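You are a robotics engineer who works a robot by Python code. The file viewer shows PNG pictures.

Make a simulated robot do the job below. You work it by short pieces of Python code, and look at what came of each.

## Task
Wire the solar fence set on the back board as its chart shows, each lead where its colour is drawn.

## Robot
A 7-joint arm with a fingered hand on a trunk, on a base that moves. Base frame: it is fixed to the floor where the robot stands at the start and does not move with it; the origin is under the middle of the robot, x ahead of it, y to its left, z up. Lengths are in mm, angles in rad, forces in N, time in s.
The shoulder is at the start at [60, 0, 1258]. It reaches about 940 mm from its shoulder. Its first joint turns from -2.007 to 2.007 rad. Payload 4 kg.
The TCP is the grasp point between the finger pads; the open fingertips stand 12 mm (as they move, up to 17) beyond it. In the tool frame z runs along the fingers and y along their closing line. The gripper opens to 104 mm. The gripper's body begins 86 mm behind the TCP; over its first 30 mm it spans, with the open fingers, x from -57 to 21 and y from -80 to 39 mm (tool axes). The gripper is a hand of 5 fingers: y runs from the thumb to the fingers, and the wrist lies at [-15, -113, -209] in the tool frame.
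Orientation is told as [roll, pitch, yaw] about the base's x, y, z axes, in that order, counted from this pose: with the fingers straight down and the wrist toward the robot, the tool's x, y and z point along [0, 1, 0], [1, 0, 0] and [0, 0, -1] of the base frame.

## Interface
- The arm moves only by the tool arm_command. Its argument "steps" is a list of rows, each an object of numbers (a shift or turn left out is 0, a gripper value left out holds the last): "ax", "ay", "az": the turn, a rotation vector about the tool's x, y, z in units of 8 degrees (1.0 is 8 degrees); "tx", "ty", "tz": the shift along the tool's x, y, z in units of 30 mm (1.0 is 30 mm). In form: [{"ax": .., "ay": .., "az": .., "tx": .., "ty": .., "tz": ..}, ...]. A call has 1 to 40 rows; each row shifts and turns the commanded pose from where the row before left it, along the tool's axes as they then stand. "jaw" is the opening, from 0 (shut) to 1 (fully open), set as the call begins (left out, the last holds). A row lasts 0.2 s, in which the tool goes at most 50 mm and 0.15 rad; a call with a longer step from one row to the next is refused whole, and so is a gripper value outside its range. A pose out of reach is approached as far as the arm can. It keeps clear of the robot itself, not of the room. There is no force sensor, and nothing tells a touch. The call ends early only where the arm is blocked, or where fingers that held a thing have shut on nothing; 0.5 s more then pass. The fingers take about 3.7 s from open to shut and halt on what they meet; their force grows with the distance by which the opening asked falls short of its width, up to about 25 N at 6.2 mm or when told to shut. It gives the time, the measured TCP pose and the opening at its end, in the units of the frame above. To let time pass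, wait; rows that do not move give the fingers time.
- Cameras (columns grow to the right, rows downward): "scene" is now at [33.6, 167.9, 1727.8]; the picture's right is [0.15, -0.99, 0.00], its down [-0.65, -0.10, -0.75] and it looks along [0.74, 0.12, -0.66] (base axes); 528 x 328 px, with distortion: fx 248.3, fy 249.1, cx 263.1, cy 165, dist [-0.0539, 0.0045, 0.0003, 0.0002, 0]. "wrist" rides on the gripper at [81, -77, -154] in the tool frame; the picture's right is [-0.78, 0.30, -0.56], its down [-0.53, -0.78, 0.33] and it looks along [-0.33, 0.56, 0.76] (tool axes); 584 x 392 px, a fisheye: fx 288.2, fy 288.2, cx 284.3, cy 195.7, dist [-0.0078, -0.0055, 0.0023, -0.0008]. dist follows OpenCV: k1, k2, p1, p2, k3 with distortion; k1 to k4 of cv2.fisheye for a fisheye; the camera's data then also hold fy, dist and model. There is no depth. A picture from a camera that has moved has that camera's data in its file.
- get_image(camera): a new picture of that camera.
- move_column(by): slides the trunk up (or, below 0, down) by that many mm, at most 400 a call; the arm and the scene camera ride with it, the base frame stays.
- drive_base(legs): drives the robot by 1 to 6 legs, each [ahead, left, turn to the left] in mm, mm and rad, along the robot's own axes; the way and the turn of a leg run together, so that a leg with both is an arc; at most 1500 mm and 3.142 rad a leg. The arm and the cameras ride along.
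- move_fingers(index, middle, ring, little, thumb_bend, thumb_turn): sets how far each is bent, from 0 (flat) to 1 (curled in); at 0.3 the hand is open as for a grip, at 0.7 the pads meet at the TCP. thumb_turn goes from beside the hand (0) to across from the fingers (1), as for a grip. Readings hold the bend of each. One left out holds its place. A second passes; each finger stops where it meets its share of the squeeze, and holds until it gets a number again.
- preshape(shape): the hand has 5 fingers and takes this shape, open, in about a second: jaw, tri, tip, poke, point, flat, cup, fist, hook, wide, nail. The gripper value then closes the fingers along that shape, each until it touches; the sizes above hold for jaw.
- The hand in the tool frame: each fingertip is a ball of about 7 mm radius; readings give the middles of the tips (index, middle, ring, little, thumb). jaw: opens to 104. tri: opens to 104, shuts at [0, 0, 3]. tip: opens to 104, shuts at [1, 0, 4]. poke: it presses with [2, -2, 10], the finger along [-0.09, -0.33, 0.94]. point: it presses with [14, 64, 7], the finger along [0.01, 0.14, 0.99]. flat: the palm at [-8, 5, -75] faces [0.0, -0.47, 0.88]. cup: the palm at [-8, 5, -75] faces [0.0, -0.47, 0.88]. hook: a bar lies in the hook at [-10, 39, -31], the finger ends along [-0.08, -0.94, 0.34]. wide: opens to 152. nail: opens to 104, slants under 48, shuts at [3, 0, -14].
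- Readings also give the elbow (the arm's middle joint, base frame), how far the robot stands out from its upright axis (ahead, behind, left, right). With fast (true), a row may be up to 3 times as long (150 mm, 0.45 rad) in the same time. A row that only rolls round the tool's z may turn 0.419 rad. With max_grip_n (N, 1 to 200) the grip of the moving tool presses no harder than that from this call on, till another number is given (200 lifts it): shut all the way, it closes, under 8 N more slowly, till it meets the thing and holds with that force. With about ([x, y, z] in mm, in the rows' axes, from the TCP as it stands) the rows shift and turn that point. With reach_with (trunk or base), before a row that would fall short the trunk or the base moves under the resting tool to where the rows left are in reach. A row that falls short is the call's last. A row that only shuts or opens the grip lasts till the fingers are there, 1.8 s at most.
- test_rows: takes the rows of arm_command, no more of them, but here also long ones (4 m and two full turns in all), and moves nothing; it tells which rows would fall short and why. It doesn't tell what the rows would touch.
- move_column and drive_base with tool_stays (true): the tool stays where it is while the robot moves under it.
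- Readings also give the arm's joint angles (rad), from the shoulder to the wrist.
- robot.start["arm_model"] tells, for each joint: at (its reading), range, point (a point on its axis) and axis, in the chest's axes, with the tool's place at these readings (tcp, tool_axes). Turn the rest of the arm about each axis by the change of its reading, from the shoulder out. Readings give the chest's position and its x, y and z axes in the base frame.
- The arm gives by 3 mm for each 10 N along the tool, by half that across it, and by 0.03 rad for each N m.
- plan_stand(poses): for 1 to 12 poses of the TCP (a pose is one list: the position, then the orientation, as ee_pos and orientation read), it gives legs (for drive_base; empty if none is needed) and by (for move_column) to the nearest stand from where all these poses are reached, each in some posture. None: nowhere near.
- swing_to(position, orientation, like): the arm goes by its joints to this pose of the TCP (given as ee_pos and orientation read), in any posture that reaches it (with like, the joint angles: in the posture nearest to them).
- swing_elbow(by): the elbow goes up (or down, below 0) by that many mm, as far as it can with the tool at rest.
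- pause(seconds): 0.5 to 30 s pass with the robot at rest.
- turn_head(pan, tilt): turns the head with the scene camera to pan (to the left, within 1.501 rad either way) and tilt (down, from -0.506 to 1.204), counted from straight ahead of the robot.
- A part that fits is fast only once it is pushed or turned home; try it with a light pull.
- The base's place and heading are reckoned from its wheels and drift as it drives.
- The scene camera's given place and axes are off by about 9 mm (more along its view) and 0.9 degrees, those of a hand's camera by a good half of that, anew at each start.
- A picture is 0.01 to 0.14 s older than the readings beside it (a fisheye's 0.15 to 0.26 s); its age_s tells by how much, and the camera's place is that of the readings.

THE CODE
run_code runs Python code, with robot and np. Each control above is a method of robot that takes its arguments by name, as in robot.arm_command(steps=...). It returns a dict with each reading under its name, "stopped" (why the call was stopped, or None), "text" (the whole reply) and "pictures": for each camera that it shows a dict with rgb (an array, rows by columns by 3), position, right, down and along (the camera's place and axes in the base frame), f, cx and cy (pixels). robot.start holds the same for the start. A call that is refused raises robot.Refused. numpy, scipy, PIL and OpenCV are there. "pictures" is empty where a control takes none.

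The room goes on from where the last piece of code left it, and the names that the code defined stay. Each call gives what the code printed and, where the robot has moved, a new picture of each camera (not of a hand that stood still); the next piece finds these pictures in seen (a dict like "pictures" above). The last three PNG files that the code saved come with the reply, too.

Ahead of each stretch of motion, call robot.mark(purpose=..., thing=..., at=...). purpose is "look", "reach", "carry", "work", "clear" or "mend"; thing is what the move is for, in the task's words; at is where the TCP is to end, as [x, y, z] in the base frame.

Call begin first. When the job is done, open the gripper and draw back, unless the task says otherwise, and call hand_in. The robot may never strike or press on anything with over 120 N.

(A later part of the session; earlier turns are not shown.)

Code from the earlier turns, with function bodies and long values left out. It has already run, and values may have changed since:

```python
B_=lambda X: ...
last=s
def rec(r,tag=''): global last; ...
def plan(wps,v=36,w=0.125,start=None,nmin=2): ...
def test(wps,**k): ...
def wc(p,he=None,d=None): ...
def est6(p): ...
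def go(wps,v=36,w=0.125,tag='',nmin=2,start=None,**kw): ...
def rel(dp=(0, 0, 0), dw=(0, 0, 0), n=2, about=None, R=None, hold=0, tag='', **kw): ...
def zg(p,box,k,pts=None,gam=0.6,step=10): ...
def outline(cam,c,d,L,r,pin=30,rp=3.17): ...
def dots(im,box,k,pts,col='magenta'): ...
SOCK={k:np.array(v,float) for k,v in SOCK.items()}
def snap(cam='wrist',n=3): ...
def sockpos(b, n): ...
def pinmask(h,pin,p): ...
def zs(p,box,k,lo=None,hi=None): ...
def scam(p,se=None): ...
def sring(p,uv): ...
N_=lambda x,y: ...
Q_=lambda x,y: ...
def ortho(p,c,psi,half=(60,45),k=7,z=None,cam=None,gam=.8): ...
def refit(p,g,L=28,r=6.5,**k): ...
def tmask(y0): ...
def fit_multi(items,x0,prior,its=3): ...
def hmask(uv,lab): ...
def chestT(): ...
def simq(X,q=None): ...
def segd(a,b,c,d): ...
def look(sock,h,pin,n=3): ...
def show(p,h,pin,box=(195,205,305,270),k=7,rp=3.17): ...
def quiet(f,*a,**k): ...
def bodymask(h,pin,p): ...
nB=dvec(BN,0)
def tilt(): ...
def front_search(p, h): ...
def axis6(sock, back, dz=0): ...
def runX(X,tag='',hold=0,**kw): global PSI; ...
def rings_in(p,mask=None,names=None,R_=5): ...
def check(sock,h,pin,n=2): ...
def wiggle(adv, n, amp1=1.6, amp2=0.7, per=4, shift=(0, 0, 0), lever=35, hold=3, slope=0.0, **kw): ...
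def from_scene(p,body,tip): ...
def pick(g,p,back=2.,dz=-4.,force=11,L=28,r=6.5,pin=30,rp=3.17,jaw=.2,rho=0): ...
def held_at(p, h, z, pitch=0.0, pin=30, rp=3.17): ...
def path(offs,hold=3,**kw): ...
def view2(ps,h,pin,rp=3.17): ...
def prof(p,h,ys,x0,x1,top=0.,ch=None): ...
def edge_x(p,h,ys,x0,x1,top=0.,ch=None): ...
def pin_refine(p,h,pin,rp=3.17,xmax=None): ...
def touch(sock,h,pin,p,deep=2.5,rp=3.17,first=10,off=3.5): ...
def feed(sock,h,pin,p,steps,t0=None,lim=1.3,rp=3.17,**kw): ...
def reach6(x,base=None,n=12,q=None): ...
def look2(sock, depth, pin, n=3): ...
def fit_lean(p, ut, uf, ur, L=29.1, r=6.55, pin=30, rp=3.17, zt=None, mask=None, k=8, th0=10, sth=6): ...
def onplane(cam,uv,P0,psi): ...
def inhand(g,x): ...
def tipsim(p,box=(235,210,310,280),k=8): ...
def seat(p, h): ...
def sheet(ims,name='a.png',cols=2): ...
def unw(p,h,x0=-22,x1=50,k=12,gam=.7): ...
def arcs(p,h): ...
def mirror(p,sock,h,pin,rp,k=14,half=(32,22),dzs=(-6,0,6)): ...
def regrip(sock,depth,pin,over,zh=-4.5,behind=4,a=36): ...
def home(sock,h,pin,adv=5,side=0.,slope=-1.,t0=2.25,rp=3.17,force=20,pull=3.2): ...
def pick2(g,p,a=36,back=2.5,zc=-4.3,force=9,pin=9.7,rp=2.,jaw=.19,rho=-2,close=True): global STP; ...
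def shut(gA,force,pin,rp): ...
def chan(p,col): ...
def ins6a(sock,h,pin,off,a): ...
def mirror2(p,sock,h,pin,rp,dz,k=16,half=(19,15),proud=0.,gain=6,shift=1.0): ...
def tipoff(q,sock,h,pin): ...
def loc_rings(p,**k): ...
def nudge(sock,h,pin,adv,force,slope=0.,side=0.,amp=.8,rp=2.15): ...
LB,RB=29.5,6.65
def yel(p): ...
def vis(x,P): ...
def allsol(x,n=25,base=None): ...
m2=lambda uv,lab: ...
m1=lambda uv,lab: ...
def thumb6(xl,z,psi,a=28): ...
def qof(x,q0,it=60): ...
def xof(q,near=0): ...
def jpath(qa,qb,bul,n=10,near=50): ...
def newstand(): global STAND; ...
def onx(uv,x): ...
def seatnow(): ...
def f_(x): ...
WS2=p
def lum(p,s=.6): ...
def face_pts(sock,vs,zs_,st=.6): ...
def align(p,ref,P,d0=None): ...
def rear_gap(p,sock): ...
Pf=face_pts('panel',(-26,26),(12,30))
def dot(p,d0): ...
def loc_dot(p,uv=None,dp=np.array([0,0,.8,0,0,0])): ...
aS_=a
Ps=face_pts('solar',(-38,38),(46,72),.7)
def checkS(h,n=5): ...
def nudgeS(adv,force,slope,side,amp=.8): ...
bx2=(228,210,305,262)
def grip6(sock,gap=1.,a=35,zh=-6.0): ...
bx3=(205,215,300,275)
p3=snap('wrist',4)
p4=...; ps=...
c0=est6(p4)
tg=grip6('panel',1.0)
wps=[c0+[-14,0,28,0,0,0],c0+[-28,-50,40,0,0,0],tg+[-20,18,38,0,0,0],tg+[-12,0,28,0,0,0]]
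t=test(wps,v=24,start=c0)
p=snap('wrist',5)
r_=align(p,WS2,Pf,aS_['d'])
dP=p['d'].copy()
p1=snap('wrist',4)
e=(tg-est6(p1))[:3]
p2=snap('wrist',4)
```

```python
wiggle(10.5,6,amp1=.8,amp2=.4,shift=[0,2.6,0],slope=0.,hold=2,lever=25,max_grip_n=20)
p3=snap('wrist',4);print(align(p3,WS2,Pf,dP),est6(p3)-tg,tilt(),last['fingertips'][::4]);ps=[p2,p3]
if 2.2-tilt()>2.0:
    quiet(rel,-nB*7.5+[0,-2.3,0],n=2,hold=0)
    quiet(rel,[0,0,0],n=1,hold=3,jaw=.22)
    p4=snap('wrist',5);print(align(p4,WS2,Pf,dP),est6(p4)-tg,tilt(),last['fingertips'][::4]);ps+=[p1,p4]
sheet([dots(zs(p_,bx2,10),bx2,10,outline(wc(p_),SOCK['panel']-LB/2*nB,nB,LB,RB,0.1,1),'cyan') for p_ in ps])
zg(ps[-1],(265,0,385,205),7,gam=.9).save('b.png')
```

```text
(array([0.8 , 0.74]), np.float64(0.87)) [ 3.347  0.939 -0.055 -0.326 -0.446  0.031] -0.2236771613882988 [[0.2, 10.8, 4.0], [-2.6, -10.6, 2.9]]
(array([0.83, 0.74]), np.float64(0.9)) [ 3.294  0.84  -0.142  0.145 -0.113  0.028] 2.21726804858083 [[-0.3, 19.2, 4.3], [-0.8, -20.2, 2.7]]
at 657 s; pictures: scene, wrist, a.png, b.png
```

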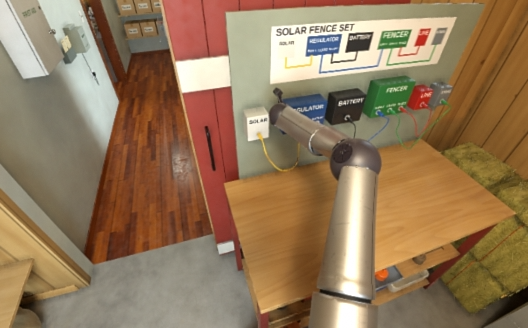

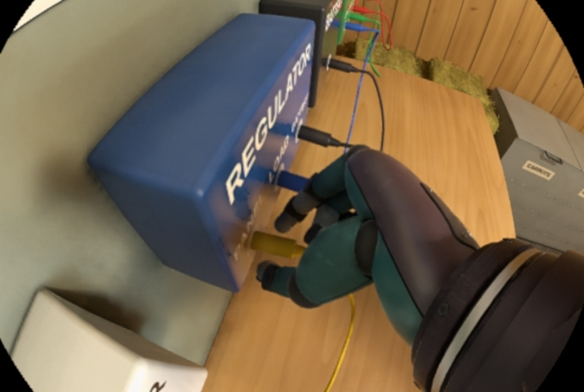

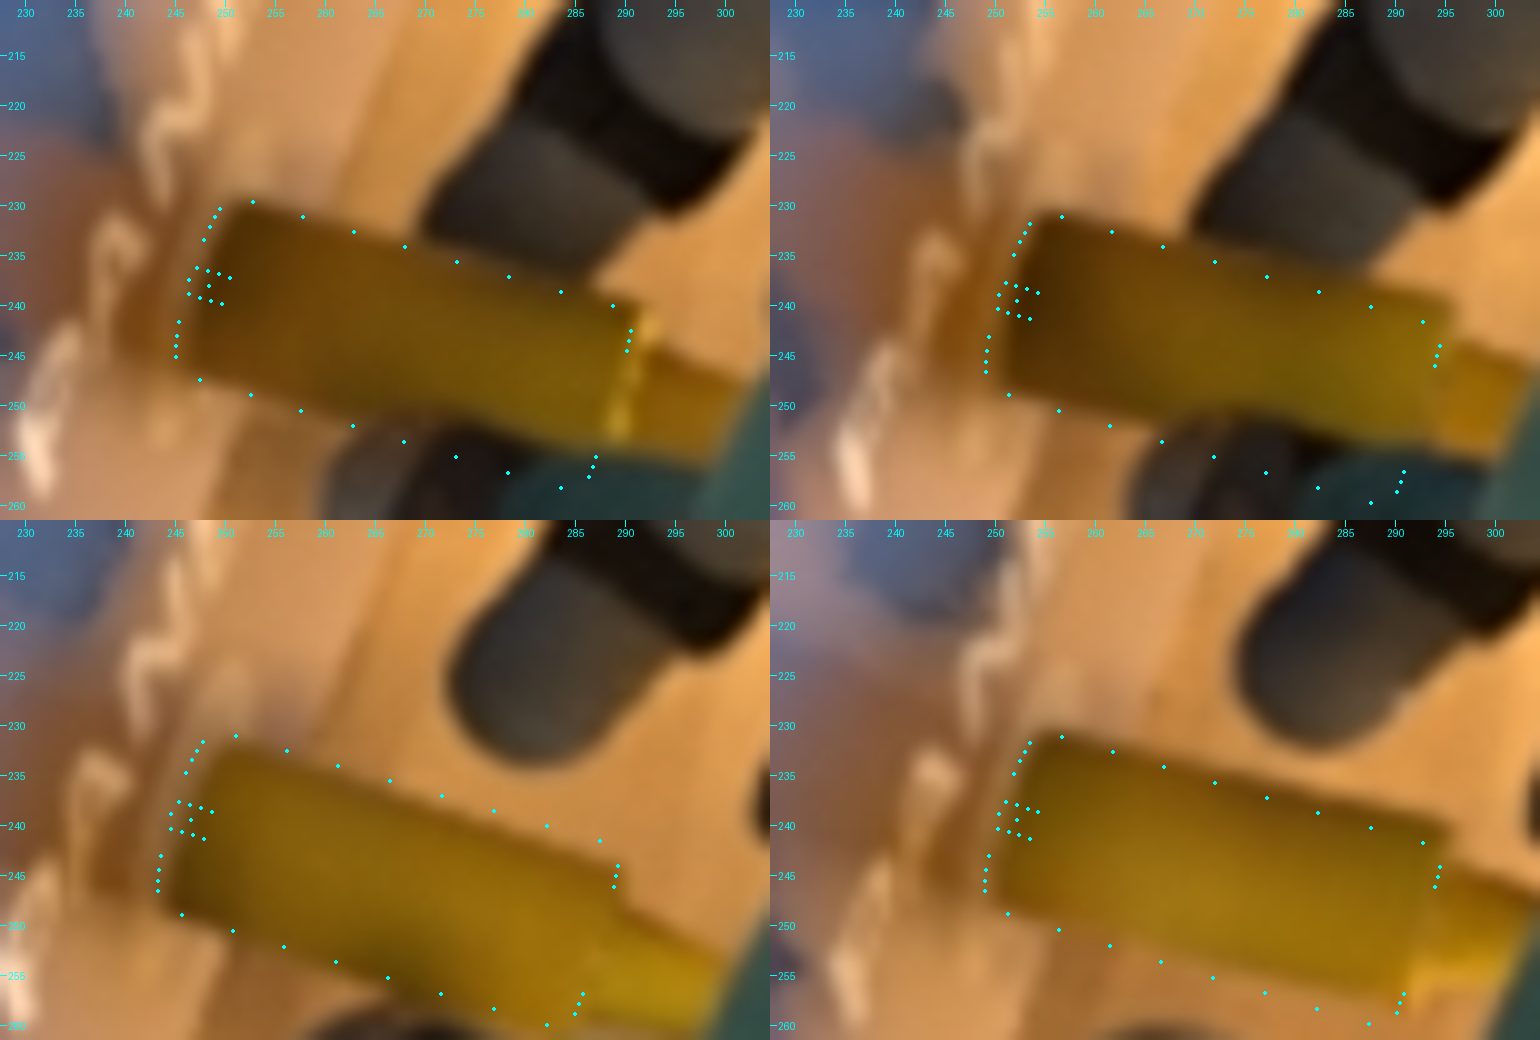

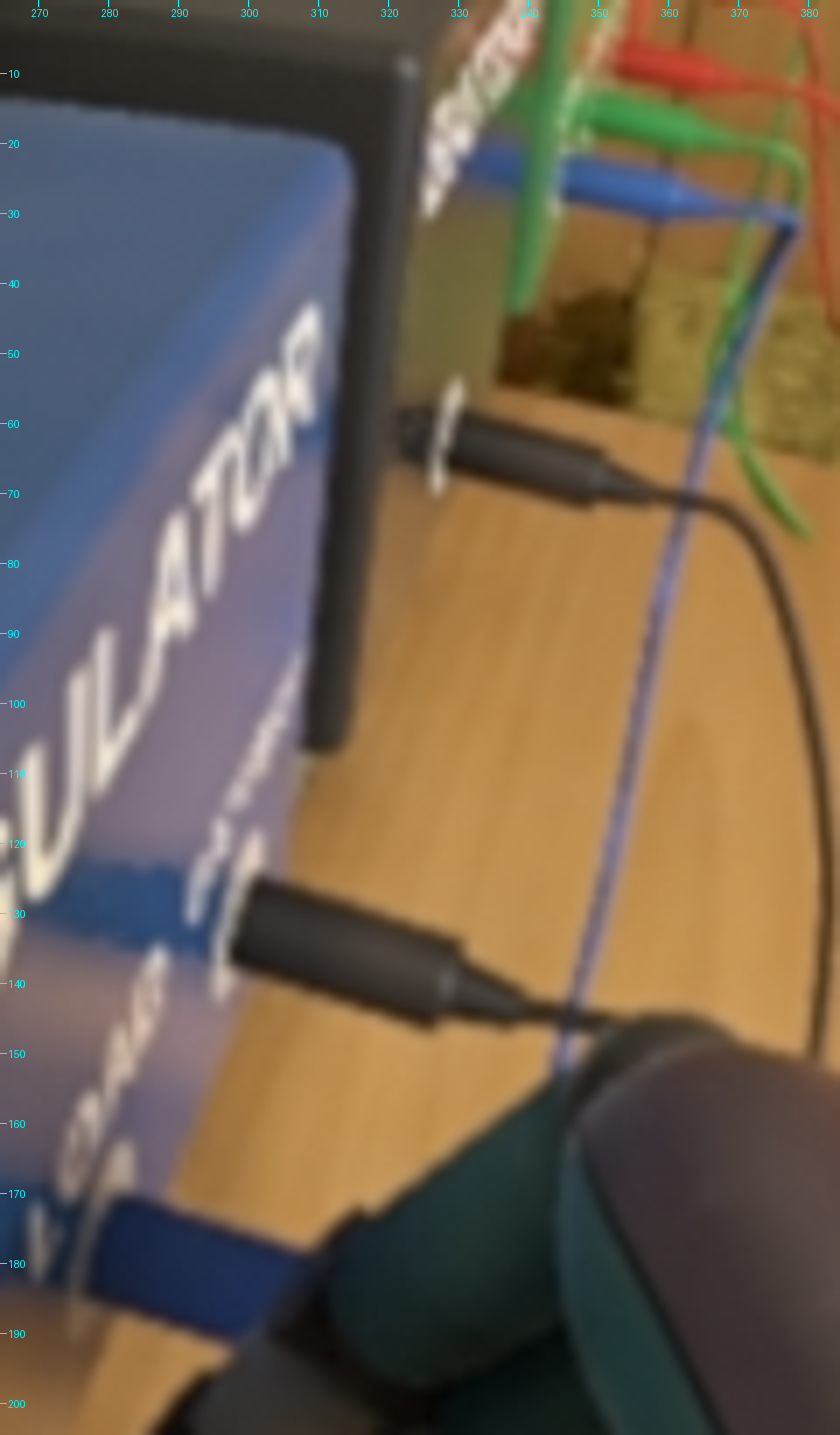

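```python
c0=est6(p4);xf=np.array([810,380,1030,0,30,0.])
robot.mark(purpose='clear',thing='solar fence set',at=B_(xf[:3]).round().tolist())
wps=[c0+[-14,0,32,0,0,0],c0+[-90,10,44,0,0,0],[880,345,1150,0,33,0],xf]
t=test(wps,v=30,start=c0)
if 'would fall short' not in t['text']:
    X=plan(wps,v=30,start=c0);k=int(np.argmax(X[:,0]<990))
    runX(X[:k+1]);runX(X[k:],hold=4,jaw=1.0)
rec(robot.pause(seconds=1.0))
WE=snap('wrist',8);SE_=snap('scene',8);print(last['finger_gap'])
zg(SE_,(230,5,480,200),7,gam=.9).save('s.png')
```

```text
15 rows: every row is in reach
fingertips at the last pose, as now bent (base frame): [[477.0, 758.0, 1024.0], [436.0, 758.0, 1064.0], [420.0, 751.0, 1063.0], [409.0, 744.0, 1063.0], [455.0, 790.0, 1024.0]]
t 658.1 pose [ 965.9  302.  1204.9   -0.2   35.1   -0.1] gap 22.2 q [0.742, 0.859, 0.859, 1.354, 1.55, -0.974, -0.749] elbow [ 513.  366. 1489.] chest [ 263.  548. 1260.]
   err [-0.68  0.38 -1.71  0.04  0.24 -0.09] tilt 1.77
t 660.9 pose [ 813.4  379.7 1028.3   -0.1   30.2    0.2] gap 103.1 q [0.733, 0.908, 0.737, 1.972, 1.141, -1.033, -0.045] elbow [ 520.  360. 1476.] chest [ 263.  548. 1260.]
   err [ 3.42 -0.29 -1.7  -0.11  0.19  0.17] tilt 1.47
103.1
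at 662 s; pictures: scene, wrist, s.png
```

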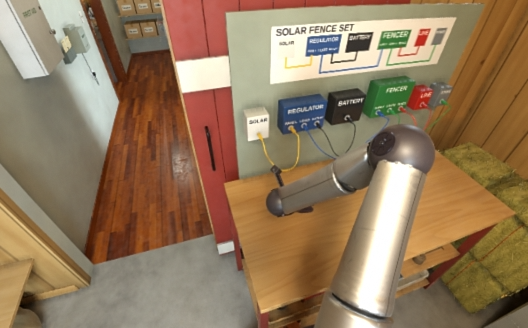

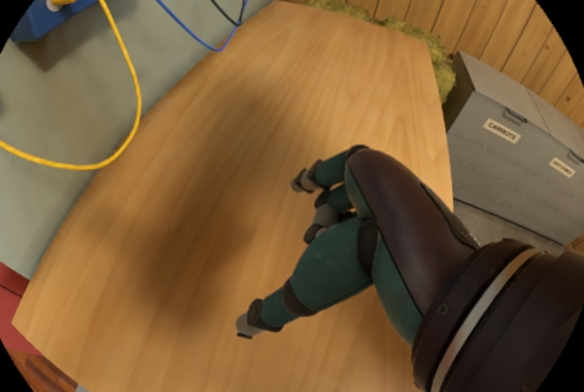

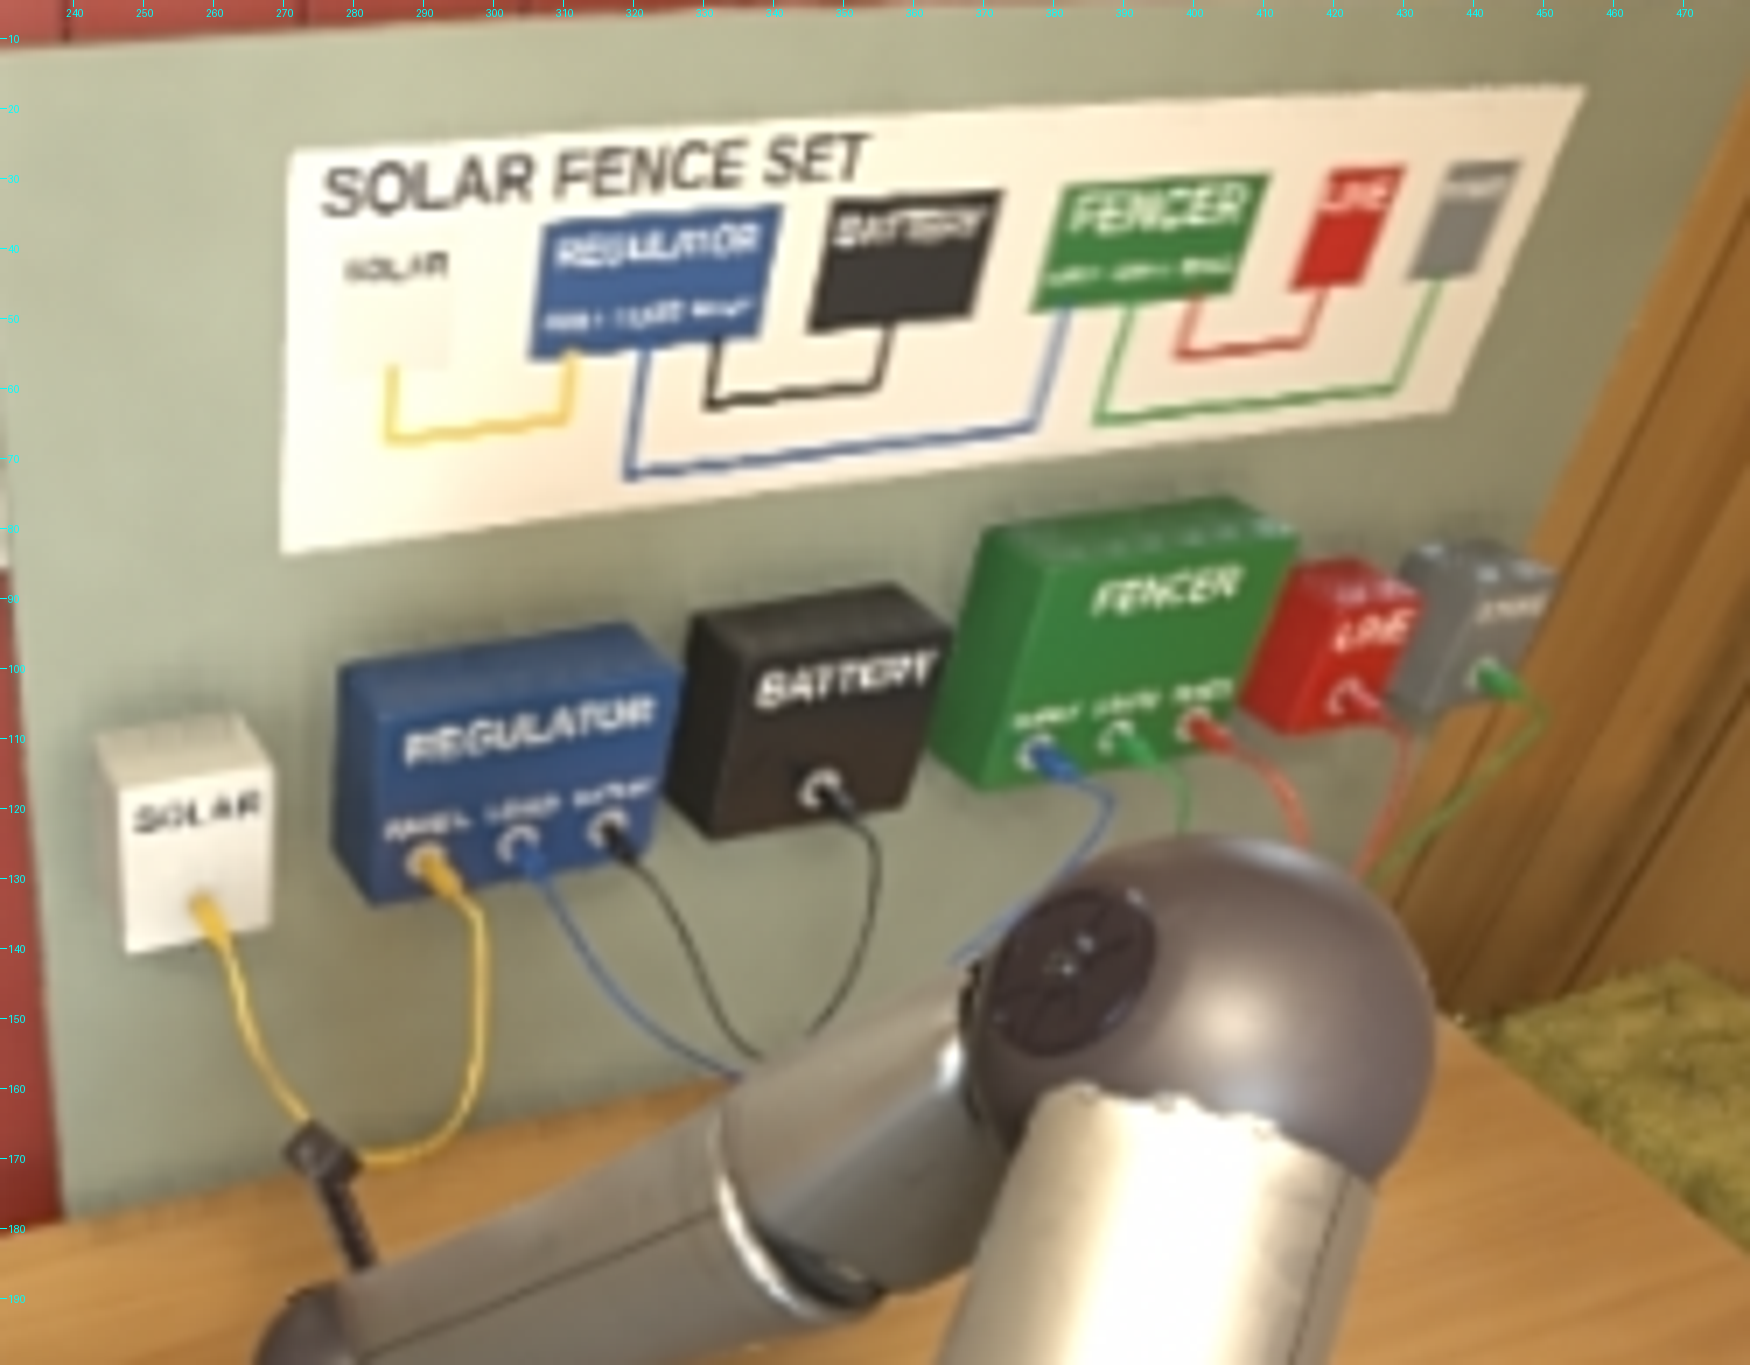

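Request:
hand_in()

```text
Handed in.
```

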